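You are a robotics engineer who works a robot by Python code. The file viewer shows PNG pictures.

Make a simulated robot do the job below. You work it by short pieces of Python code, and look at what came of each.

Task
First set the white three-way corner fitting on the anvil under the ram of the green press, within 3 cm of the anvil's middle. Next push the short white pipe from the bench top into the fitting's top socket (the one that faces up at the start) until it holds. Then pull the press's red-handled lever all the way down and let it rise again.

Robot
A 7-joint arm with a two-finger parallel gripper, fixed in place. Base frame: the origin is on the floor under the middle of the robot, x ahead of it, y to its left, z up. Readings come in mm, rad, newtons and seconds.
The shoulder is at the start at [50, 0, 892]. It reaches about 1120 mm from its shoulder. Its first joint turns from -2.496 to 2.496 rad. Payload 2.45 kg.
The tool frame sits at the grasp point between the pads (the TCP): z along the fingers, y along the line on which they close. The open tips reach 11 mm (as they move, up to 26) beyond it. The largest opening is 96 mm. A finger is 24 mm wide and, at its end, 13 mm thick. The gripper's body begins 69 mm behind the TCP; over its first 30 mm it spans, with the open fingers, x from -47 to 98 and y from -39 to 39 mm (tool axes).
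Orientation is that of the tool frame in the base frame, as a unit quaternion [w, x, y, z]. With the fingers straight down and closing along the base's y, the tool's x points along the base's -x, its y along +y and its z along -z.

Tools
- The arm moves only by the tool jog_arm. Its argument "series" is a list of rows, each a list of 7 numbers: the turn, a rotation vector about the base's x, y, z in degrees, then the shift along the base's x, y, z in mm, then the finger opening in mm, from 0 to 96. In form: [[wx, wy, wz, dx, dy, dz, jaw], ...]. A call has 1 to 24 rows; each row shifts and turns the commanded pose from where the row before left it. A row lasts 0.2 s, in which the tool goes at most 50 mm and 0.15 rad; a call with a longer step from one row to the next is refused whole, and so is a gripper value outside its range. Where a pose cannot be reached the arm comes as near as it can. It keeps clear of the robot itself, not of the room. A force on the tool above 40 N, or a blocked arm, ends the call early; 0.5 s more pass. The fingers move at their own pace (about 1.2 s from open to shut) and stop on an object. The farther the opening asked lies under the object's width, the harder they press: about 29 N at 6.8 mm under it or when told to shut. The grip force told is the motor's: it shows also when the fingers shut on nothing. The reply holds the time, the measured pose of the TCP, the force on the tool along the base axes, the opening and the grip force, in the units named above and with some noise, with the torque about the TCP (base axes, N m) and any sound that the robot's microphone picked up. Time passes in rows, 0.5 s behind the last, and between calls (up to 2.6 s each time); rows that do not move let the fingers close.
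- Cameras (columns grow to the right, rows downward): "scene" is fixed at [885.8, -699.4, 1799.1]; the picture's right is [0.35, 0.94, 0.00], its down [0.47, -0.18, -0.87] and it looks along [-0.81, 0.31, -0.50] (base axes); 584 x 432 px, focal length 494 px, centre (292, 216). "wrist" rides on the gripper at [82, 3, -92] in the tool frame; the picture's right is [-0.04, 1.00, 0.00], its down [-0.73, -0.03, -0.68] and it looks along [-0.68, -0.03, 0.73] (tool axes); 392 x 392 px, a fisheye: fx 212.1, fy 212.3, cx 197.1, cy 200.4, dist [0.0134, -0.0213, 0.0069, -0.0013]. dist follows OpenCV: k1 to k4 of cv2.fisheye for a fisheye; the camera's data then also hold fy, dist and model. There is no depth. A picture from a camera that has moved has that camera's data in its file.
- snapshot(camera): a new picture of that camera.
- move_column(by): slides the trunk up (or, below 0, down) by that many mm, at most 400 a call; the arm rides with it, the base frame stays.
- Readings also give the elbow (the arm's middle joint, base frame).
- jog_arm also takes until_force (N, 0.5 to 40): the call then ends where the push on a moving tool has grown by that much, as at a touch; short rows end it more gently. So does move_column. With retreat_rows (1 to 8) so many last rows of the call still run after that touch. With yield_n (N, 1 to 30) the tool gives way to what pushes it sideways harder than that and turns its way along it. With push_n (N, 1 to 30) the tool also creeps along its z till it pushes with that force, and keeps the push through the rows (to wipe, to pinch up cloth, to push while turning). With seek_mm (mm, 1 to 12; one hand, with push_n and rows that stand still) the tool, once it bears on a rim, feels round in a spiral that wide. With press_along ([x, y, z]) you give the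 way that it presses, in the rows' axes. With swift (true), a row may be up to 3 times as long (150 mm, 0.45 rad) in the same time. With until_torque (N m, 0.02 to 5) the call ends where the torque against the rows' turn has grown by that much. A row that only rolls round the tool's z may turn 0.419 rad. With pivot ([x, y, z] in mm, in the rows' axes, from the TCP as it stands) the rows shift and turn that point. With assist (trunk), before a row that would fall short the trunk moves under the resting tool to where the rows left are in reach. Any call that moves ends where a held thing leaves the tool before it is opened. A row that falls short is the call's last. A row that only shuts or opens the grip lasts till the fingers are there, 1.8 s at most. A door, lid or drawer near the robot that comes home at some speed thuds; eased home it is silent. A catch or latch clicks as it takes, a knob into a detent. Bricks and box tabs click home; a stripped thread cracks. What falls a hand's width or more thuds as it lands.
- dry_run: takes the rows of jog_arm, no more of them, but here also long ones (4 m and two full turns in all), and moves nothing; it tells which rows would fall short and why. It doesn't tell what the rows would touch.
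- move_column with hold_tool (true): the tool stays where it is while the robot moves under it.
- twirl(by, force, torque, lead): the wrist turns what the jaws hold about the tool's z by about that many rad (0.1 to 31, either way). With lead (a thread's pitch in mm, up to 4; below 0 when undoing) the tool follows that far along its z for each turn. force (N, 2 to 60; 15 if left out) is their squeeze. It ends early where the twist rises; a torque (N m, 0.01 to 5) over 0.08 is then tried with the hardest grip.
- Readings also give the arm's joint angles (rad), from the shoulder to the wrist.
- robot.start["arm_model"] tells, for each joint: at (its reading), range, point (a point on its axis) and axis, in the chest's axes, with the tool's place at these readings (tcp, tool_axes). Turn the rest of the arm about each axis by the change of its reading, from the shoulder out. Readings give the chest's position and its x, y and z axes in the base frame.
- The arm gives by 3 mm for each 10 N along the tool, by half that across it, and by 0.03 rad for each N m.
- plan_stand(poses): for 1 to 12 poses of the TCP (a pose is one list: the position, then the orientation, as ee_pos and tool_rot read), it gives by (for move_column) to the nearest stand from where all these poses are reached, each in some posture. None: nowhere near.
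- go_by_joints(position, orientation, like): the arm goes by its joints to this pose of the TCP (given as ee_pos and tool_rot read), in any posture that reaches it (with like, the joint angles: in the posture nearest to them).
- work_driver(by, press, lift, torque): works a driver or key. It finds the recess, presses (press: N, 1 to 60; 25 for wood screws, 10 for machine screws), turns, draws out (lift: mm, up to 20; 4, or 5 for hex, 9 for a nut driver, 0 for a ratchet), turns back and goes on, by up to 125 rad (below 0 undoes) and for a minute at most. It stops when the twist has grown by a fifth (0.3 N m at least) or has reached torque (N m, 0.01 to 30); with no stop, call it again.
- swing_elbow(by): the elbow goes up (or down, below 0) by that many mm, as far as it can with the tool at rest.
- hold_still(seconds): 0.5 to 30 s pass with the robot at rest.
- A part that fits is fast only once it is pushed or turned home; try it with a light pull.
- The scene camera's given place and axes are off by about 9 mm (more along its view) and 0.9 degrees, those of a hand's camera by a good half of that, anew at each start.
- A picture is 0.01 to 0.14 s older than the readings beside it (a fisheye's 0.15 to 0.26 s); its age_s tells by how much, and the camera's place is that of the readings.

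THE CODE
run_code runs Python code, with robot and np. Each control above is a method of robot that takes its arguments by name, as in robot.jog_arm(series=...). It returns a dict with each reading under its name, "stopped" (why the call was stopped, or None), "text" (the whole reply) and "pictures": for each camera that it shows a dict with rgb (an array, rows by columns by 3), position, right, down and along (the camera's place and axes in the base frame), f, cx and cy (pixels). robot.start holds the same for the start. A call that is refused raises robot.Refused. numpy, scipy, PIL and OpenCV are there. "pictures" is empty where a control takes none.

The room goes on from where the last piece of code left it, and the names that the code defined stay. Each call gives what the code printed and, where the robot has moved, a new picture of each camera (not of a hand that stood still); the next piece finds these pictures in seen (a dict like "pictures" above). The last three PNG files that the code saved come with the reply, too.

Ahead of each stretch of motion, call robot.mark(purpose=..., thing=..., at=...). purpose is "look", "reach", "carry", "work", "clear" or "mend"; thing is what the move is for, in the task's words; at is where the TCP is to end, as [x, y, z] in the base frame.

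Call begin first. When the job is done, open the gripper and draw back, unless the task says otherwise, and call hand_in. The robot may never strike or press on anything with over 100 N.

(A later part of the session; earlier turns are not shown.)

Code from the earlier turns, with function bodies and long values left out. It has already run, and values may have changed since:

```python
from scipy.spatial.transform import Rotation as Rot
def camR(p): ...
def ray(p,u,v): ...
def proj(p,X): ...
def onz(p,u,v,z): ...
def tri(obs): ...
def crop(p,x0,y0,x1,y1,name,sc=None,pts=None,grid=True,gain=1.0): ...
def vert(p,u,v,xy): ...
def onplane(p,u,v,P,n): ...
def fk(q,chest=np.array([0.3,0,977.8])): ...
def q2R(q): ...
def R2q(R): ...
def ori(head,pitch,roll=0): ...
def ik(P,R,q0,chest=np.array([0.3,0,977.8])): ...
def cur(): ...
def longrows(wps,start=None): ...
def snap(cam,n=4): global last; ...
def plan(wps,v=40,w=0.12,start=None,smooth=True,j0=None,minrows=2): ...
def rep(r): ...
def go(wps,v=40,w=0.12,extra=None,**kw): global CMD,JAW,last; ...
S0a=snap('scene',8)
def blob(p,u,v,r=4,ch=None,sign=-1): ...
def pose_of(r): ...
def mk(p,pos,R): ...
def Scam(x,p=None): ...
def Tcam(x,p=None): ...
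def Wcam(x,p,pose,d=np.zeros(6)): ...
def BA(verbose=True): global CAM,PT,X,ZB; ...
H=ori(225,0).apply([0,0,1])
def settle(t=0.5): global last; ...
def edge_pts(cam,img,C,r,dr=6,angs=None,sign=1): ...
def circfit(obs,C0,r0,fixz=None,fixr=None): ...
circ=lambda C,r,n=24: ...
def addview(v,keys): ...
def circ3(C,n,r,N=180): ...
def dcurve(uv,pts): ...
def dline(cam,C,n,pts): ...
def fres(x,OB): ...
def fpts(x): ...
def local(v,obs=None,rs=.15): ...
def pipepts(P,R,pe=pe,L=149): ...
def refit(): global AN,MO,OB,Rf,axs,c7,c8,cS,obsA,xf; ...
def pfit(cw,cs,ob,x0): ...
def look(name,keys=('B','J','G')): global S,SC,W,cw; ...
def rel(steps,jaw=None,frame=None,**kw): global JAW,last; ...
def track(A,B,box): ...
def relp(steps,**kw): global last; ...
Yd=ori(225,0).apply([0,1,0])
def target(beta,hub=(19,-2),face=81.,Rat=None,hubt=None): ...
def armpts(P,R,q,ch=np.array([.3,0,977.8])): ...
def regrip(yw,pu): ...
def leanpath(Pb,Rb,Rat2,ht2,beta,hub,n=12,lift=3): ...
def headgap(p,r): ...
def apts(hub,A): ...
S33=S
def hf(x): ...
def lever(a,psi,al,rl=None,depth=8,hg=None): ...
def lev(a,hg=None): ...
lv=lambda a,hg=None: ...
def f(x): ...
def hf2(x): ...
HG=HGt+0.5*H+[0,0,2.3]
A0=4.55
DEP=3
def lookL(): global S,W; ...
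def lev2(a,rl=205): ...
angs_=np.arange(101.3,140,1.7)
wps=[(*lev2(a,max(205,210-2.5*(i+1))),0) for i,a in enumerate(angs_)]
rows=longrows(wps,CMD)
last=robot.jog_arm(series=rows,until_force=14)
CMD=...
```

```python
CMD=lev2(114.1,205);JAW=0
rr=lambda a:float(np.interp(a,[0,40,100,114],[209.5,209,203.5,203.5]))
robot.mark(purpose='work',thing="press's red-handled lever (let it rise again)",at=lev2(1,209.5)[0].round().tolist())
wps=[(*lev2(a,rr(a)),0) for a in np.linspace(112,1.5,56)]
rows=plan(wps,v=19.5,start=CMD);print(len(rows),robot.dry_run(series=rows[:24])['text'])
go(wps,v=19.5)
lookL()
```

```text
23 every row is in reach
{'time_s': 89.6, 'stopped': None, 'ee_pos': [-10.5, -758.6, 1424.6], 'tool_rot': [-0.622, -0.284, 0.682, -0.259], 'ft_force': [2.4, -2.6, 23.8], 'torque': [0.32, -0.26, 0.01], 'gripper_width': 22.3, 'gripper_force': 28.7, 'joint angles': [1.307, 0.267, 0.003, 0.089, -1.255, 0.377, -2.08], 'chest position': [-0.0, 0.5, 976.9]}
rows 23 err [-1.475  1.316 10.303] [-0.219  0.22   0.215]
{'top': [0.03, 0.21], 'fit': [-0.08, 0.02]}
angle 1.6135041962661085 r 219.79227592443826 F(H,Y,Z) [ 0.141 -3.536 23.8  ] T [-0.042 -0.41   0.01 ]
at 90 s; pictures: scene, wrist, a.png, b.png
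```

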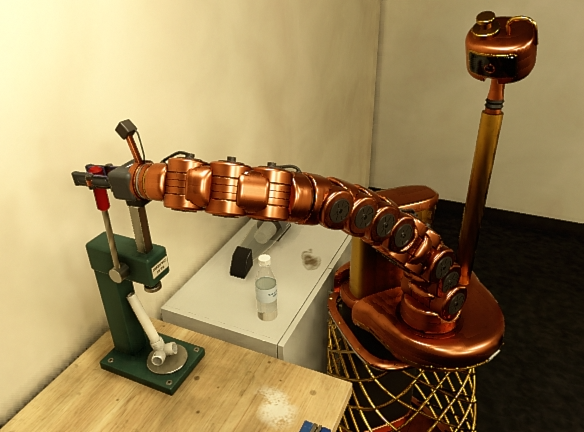

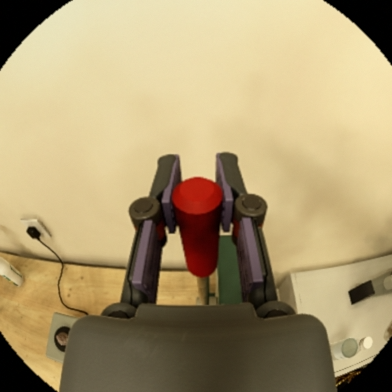

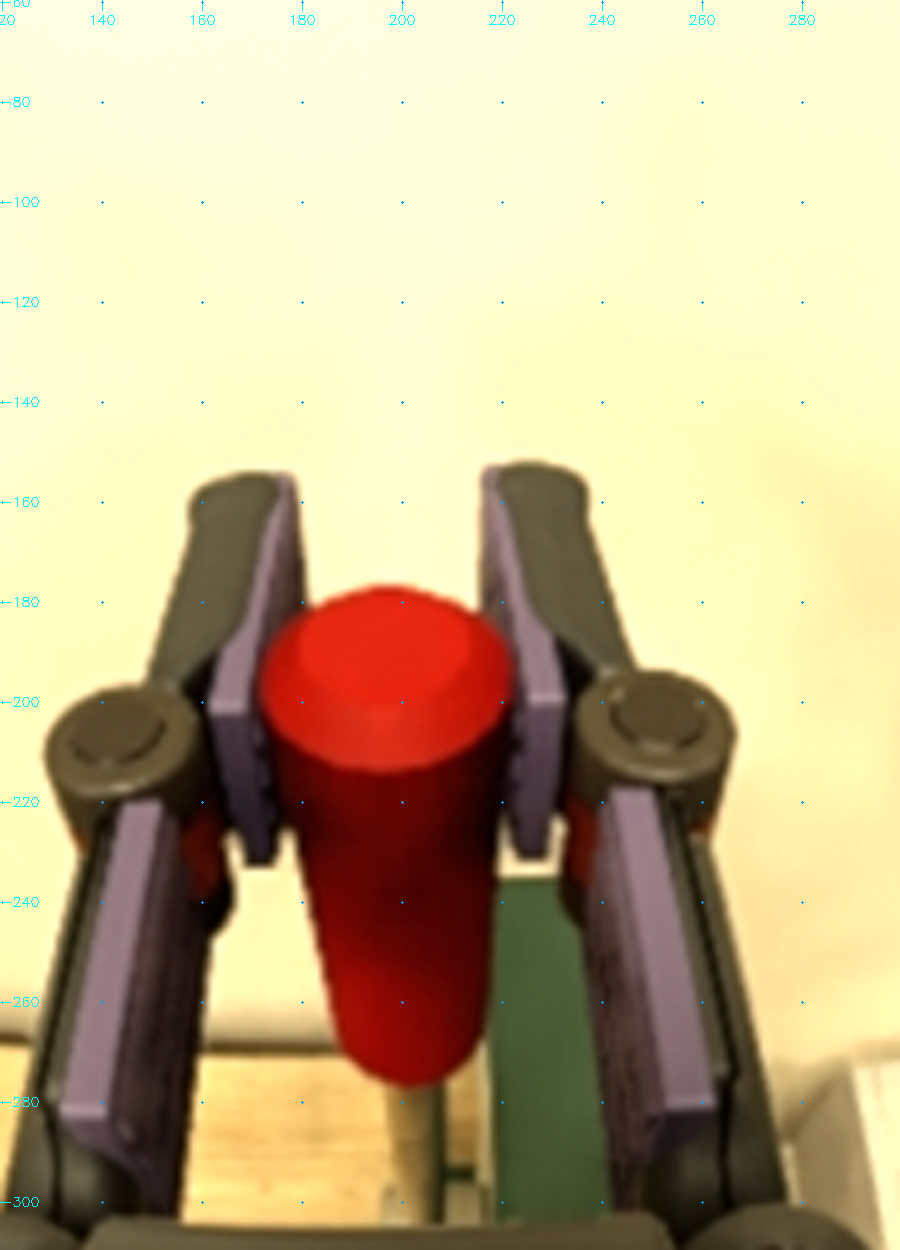

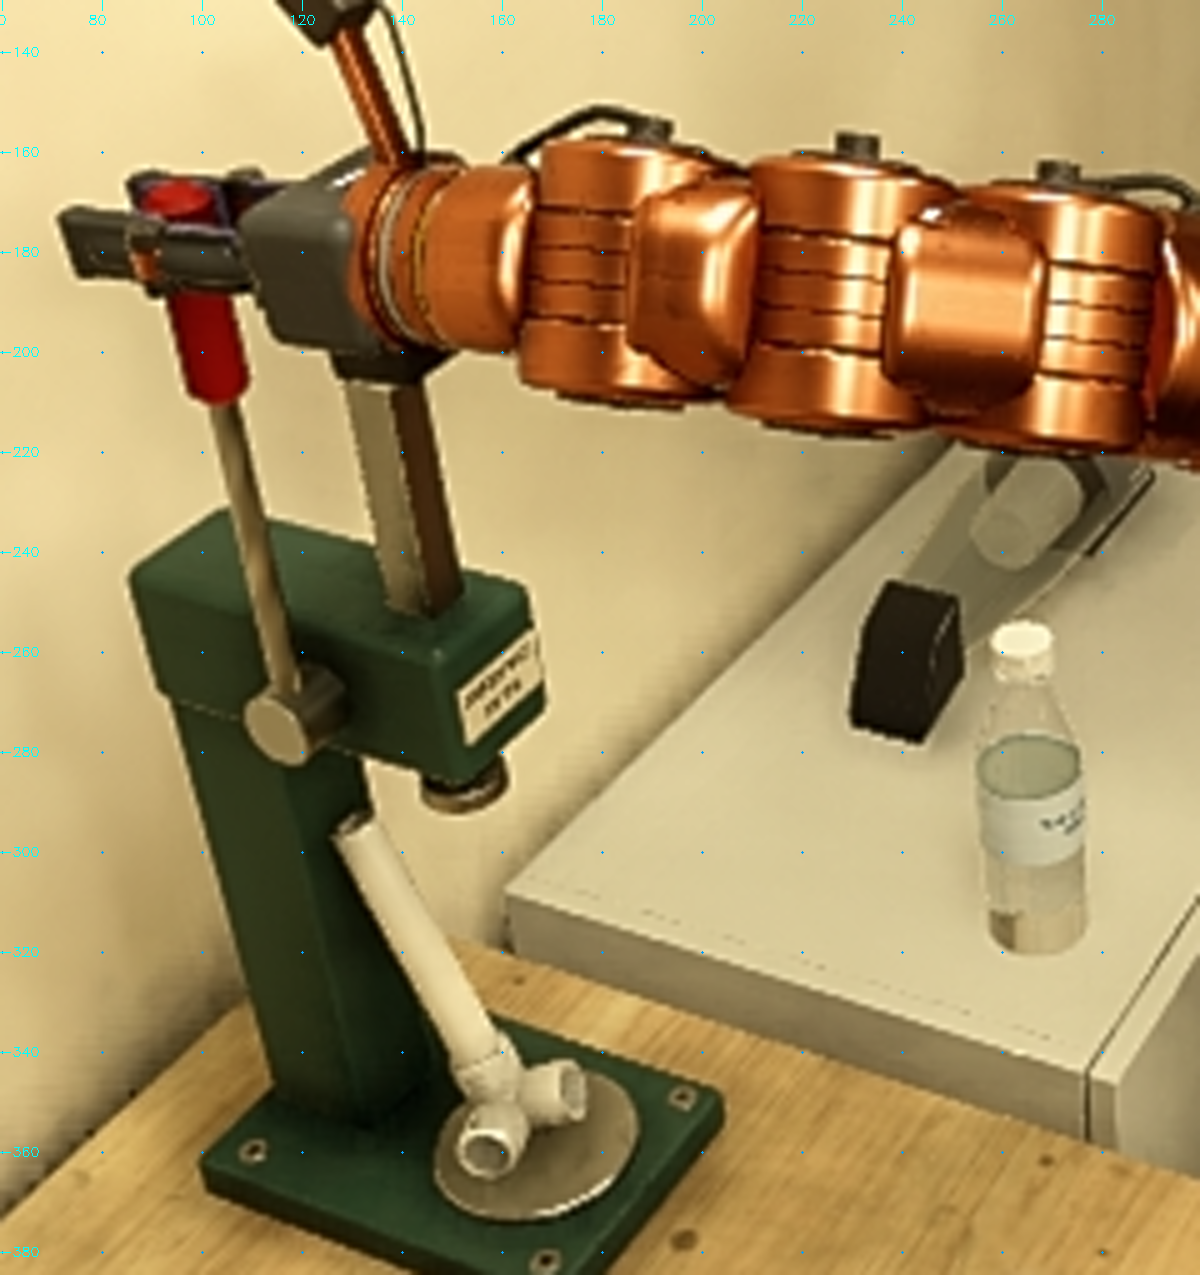

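```python
print(CMD[0], JAW)
print(lev2(1.5,209.5)[0], lev2(0,209.5)[0], lev2(-3,218)[0], lev2(-3.5,218)[0])
lookL()
```

```text
[  -9.025 -759.916 1414.297] 0.0
[  -9.026 -759.917 1414.316] [ -12.897 -763.788 1413.974] [ -21.403 -772.294 1421.288] [ -22.736 -773.627 1421.037]
{'top': [0.03, 0.21], 'fit': [-0.08, 0.02]}
angle 1.6135041962661085 r 219.79227592443826 F(H,Y,Z) [ 0.141 -3.536 23.8  ] T [-0.042 -0.41   0.01 ]
at 90 s; pictures: a.png, b.png
```

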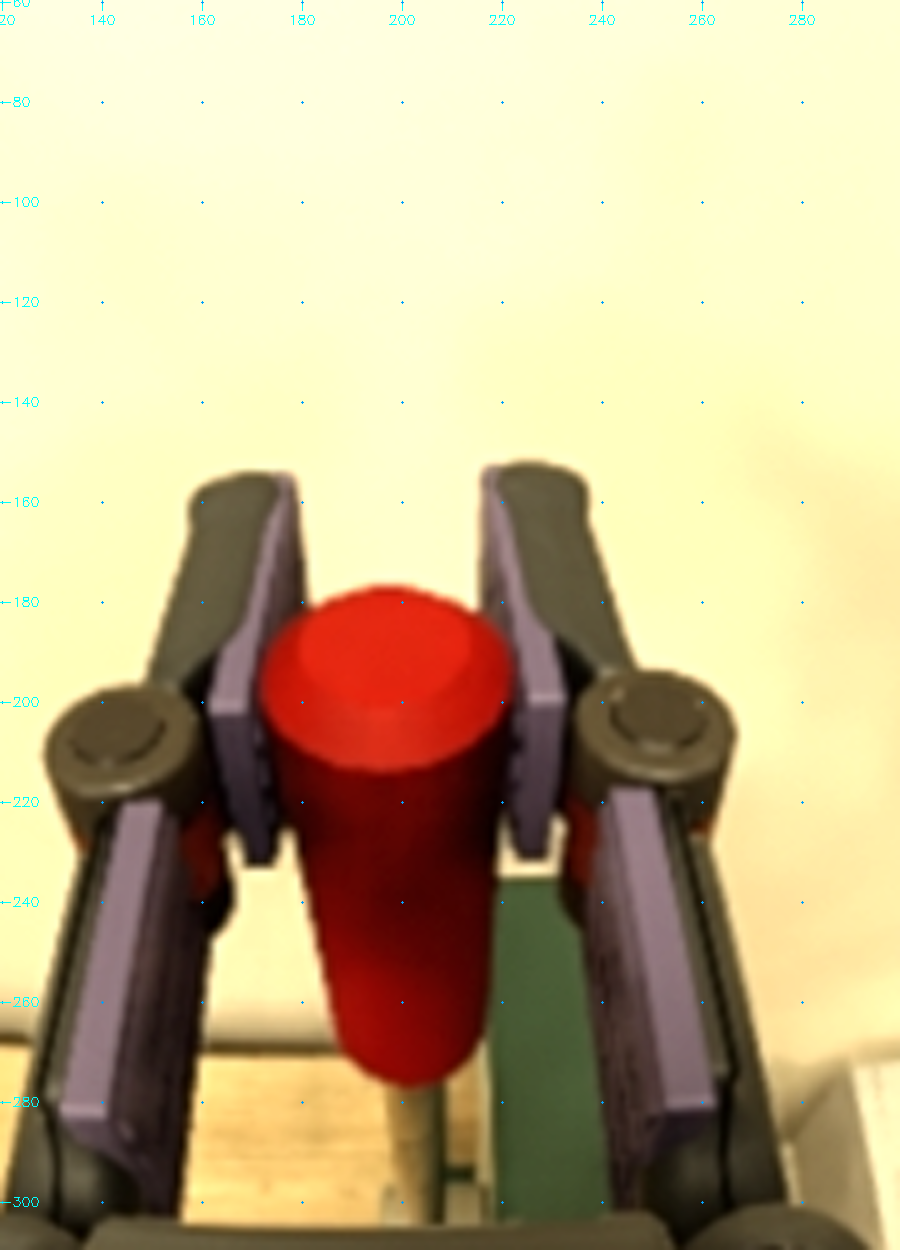

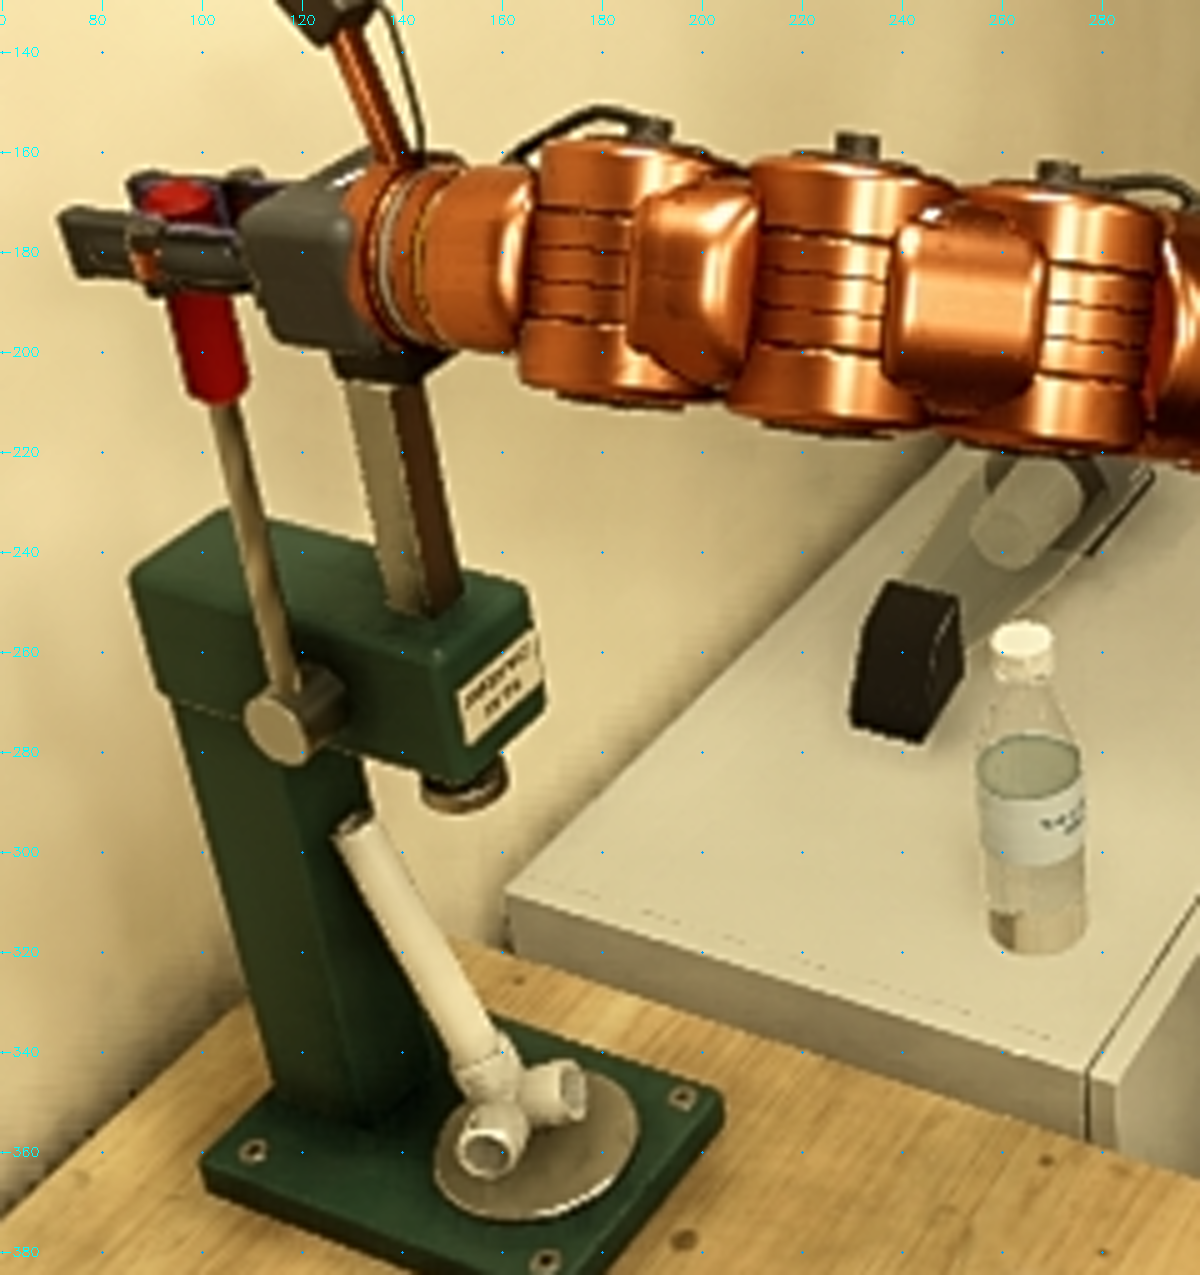

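```python
P,R=cur()
Pt=P+H*15; Pt[2]=1423.5
robot.mark(purpose='work',thing="the press's red-handled lever",at=Pt.tolist())
go([(Pt,ori(225,6),0)],v=6,extra=[[0,0,0,0,0,0,0]]*2)
lookL()
```

```text
{'time_s': 91.0, 'stopped': None, 'ee_pos': [-20.9, -770.7, 1424.4], 'tool_rot': [-0.617, -0.286, 0.687, -0.257], 'ft_force': [2.7, -2.5, 1.2], 'torque': [0.23, -0.15, 0.0], 'gripper_width': 22.3, 'gripper_force': 28.6, 'joint angles': [1.306, 0.295, 0.019, 0.044, -1.201, 0.382, -2.196], 'chest position': [0.2, -0.3, 977.1]}
['mean force: [1.66, -2.19, 1.14]']
rows 7 err [ 0.207 -1.493  0.9  ] [ 0.092 -0.107  0.214]
{'top': [0.01, 0.21], 'fit': [-0.06, 0.02]}
angle -2.5127011355724678 r 220.93467879809995 F(H,Y,Z) [-0.141 -3.677  1.2  ] T [-0.057 -0.269  0.   ]
at 91 s; pictures: scene, wrist, a.png, b.png
```

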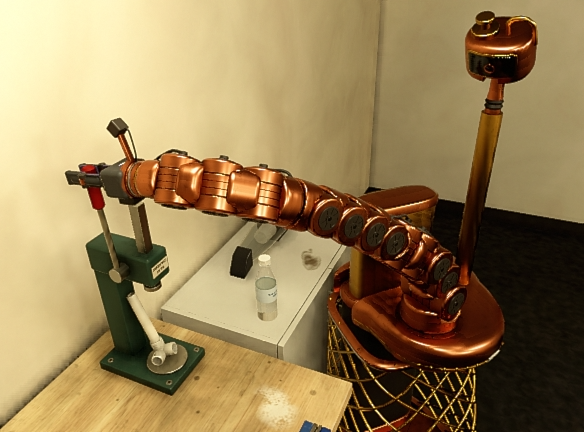

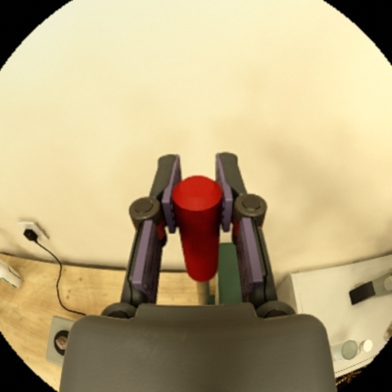

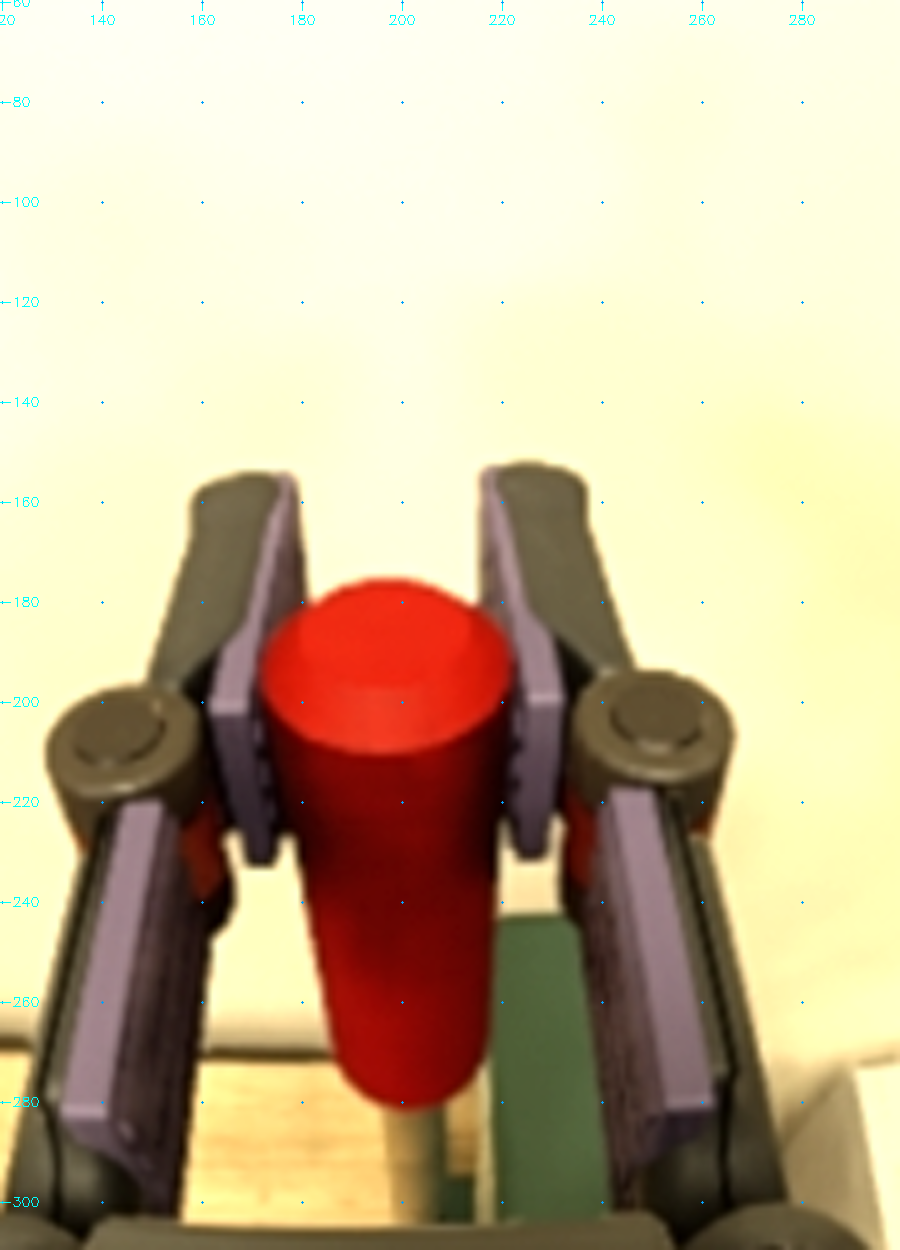

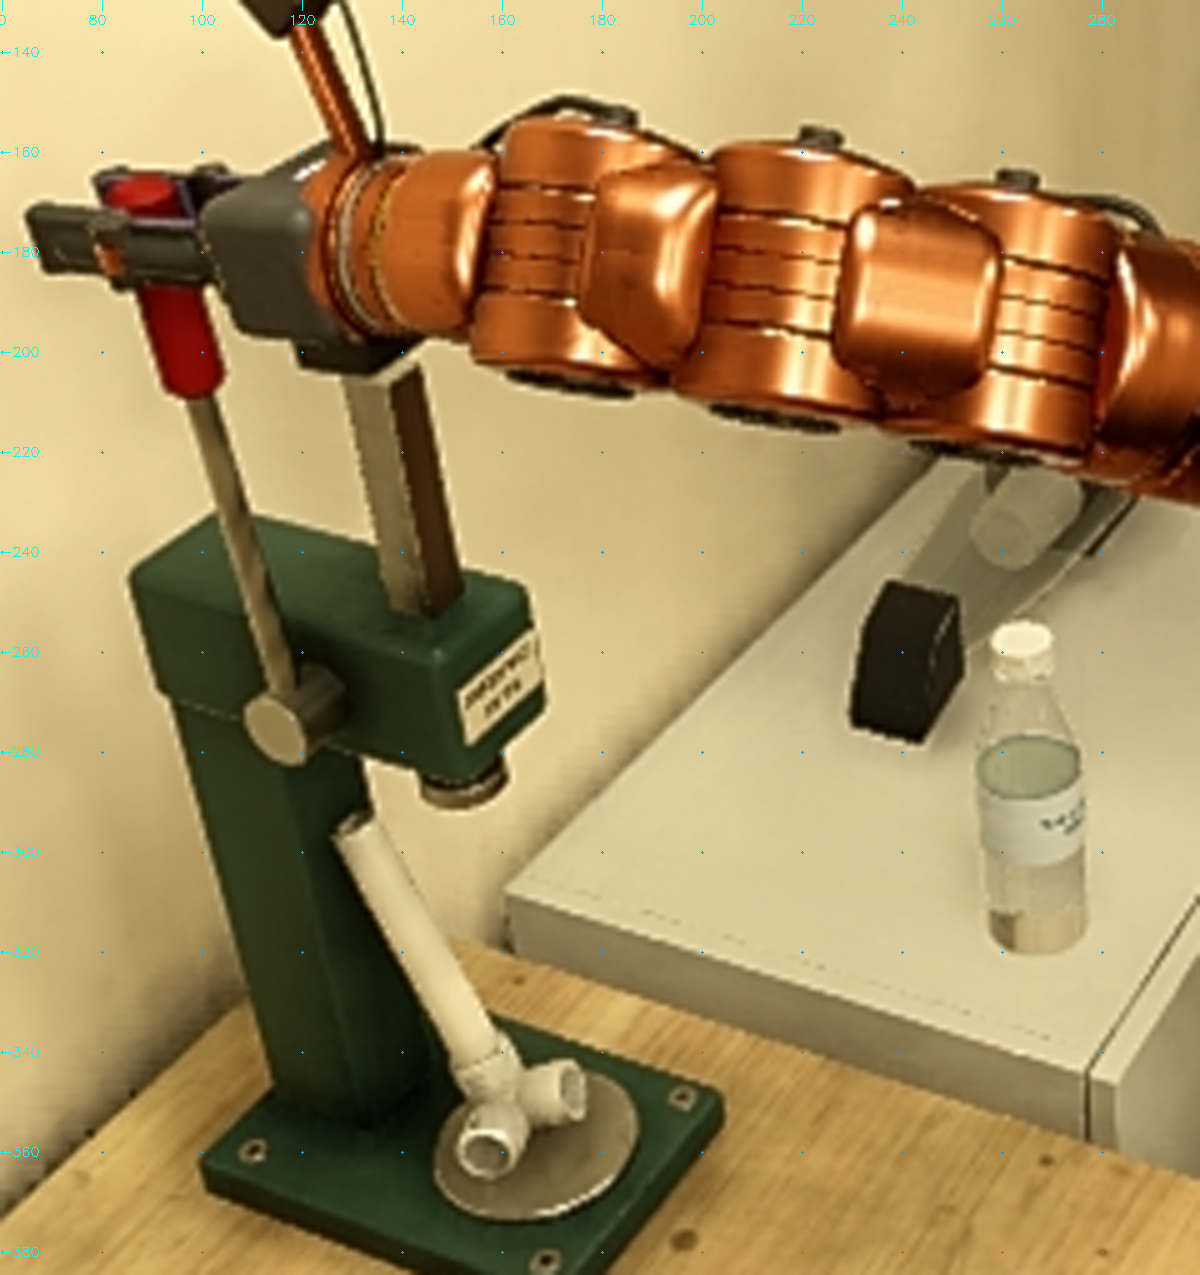

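```python
P0=CMD[0].copy()
Pt=P0-H*150+np.array([0,0,15])
robot.mark(purpose='clear',thing="the press's red-handled lever",at=Pt.tolist())
rows=[[0,0,0,0,0,0,56]]
JAW=56
rr=plan([(Pt,ori(225,6),56)],35,0.12,start=CMD)
print(robot.dry_run(series=rows+rr)['text'])
last=robot.jog_arm(series=rows+rr)
rep(last); CMD=(Pt,ori(225,6))
lookL()
crop(S0a,60,130,300,385,'c.png',5)
```

```text
every row is in reach
{'time_s': 93.7, 'stopped': None, 'ee_pos': [84.3, -665.8, 1437.5], 'tool_rot': [-0.621, -0.282, 0.684, -0.256], 'ft_force': [0.0, 0.5, -0.5], 'torque': [-0.03, 0.01, -0.02], 'gripper_width': 55.9, 'gripper_force': 0.1, 'joint angles': [1.234, 0.175, -0.087, 0.197, -1.237, 0.429, -1.859], 'chest position': [0.1, -0.1, 977.2]}
{'top': [0.02, 0.19], 'fit': [-0.02, -0.06]}
angle 32.13142903492304 r 262.1867123163338 F(H,Y,Z) [-0.354  0.354 -0.5  ] T [ 0.014  0.028 -0.02 ]
at 94 s; pictures: scene, wrist, a.png, b.png, c.png
```

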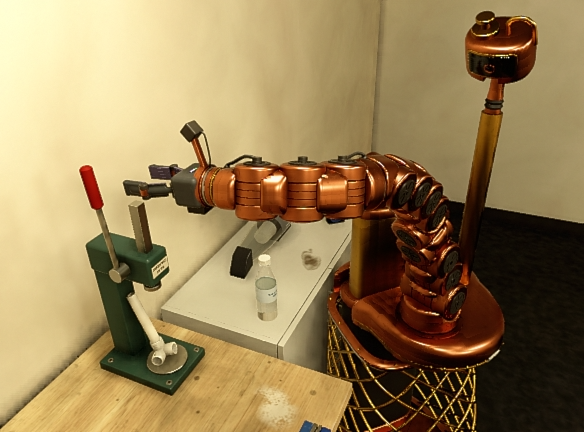

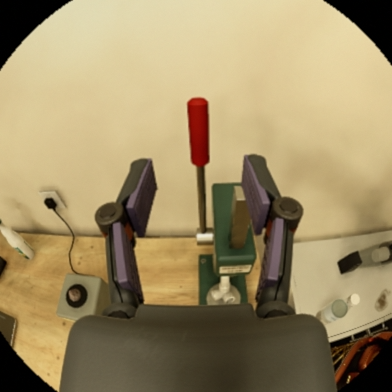

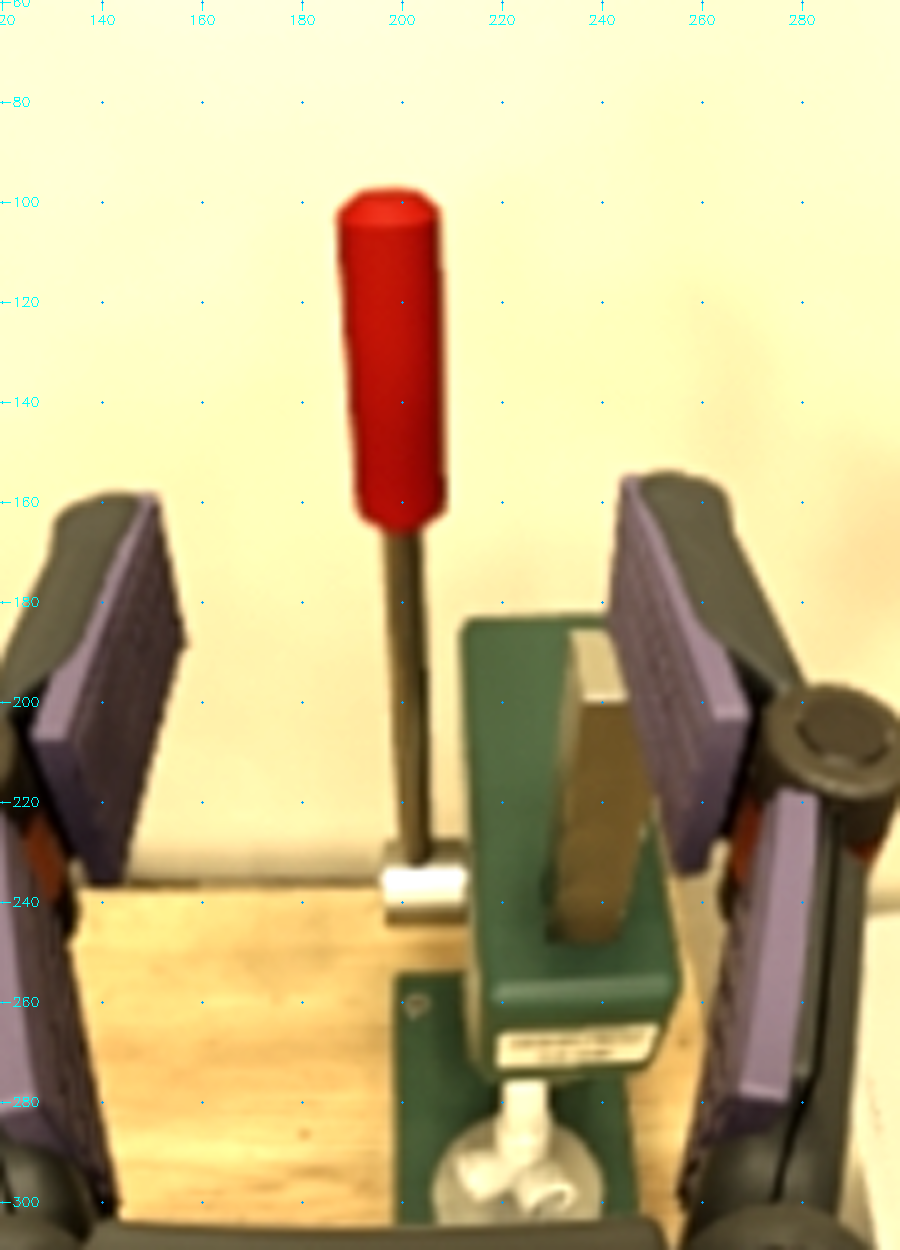

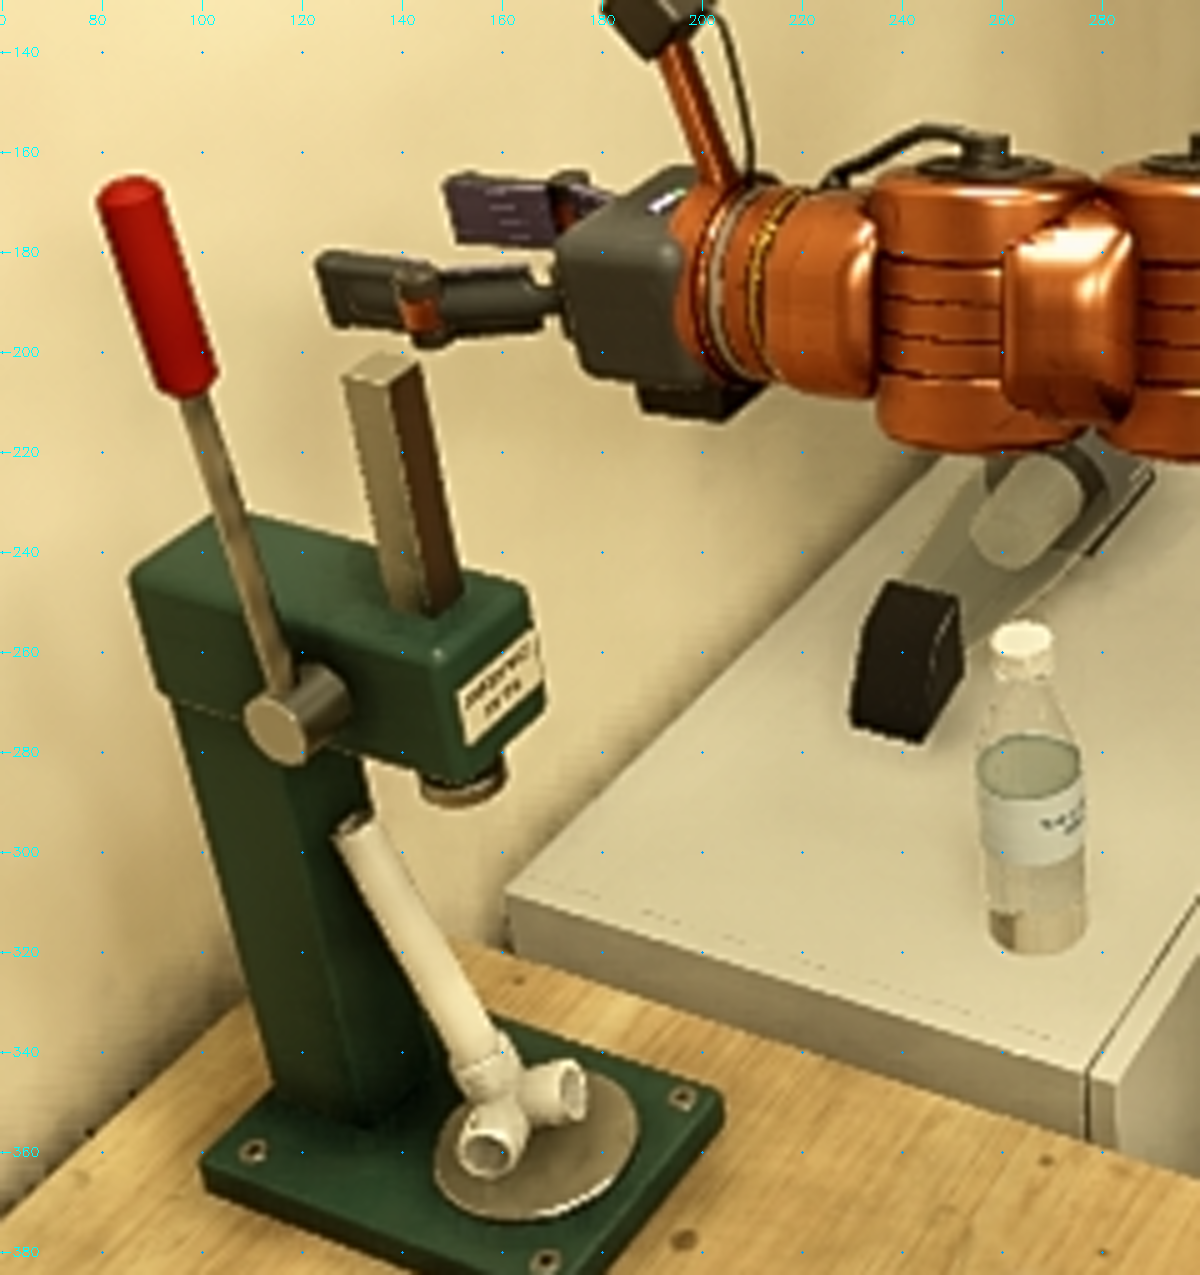

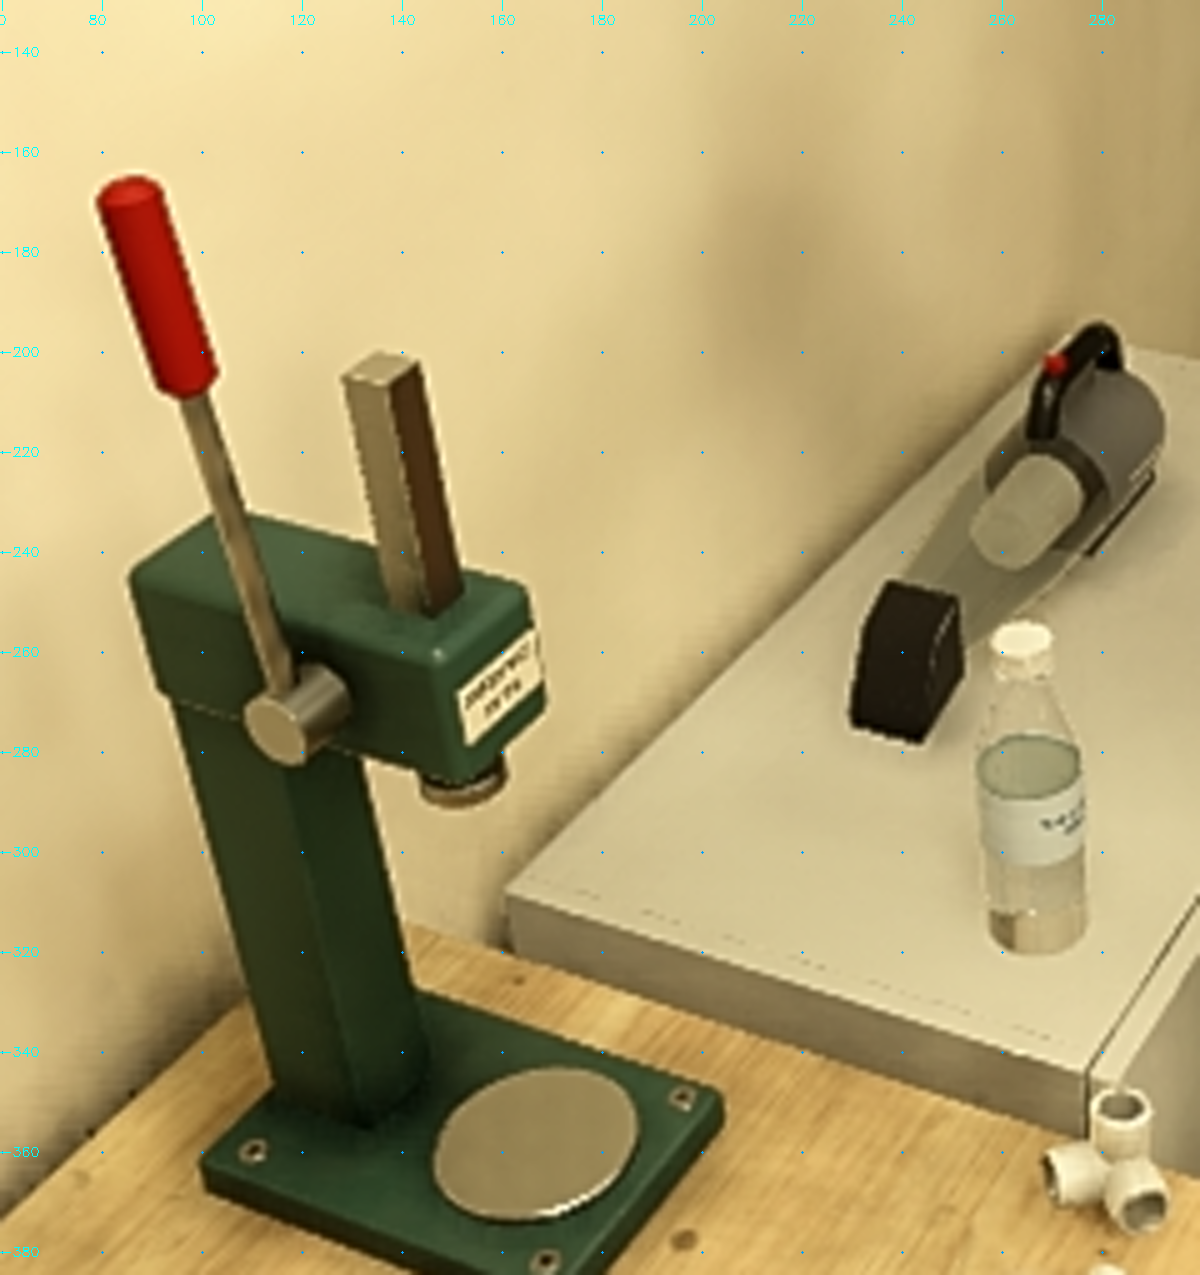

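```python
from PIL import Image
S=snap('scene',6)
a=np.asarray(S0a['rgb'],float);b=np.asarray(S['rgb'],float)
Image.fromarray(np.clip(np.hstack([a,b]),0,255).astype('uint8')).resize((1752,648),Image.BICUBIC).save('a.png')
print({k:track(S0a,S,bx).round(2).tolist() for k,bx in {'handle':(74,160,108,214),'ram':(140,276,166,294),'bottle':(252,250,282,324),'base':(98,350,140,380)}.items()})
print({k:track(S33,S,bx).round(2).tolist() for k,bx in {'top':(122,290,138,312),'fit':(148,340,180,368)}.items()})
```

```text
{'handle': [0.02, 0.09], 'ram': [-0.03, -0.06], 'bottle': [0.03, 0.03], 'base': [0.01, 0.04]}
{'top': [0.02, 0.19], 'fit': [-0.02, -0.06]}
at 94 s; pictures: a.png
```

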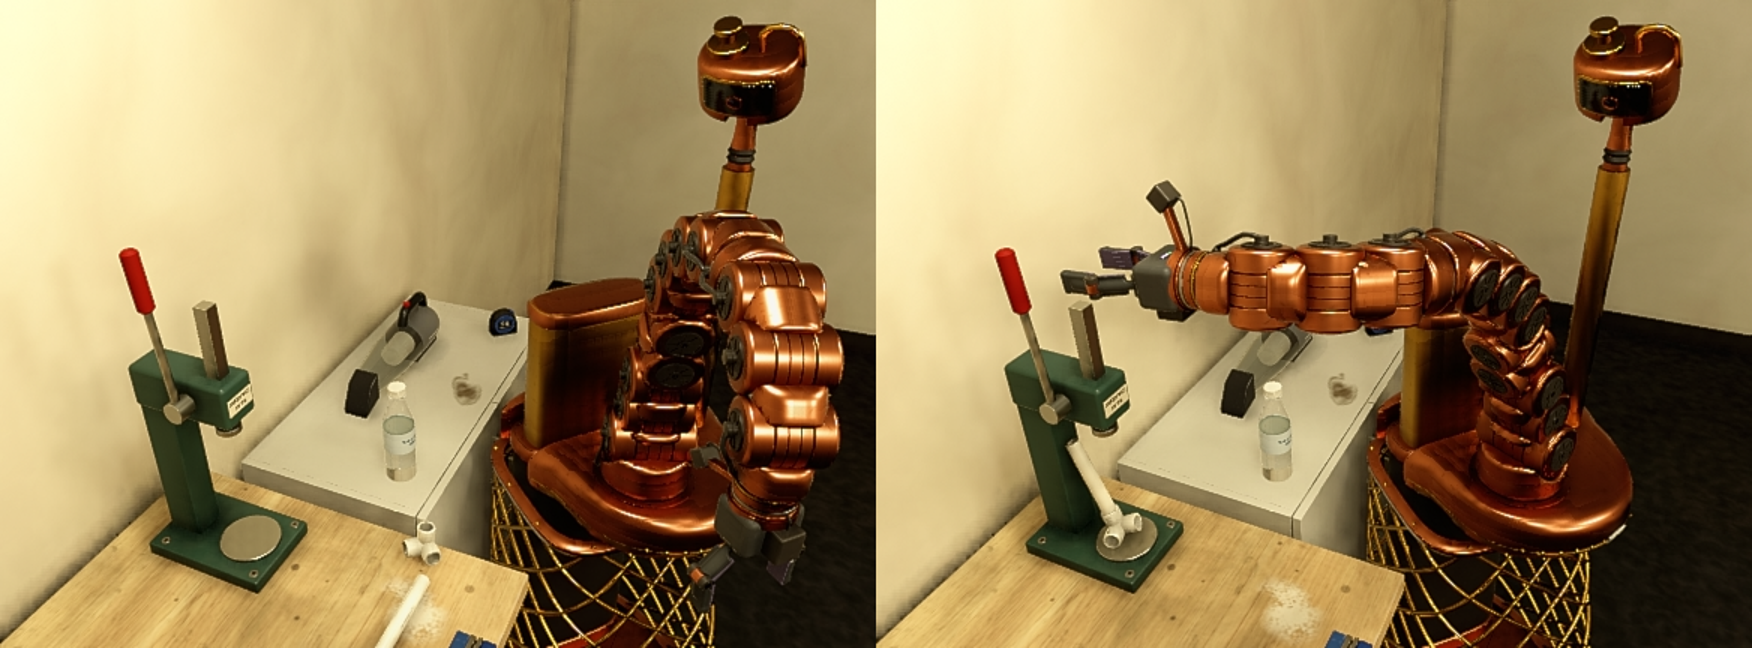

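Request:
hand_in()

```text
Handed in.
```

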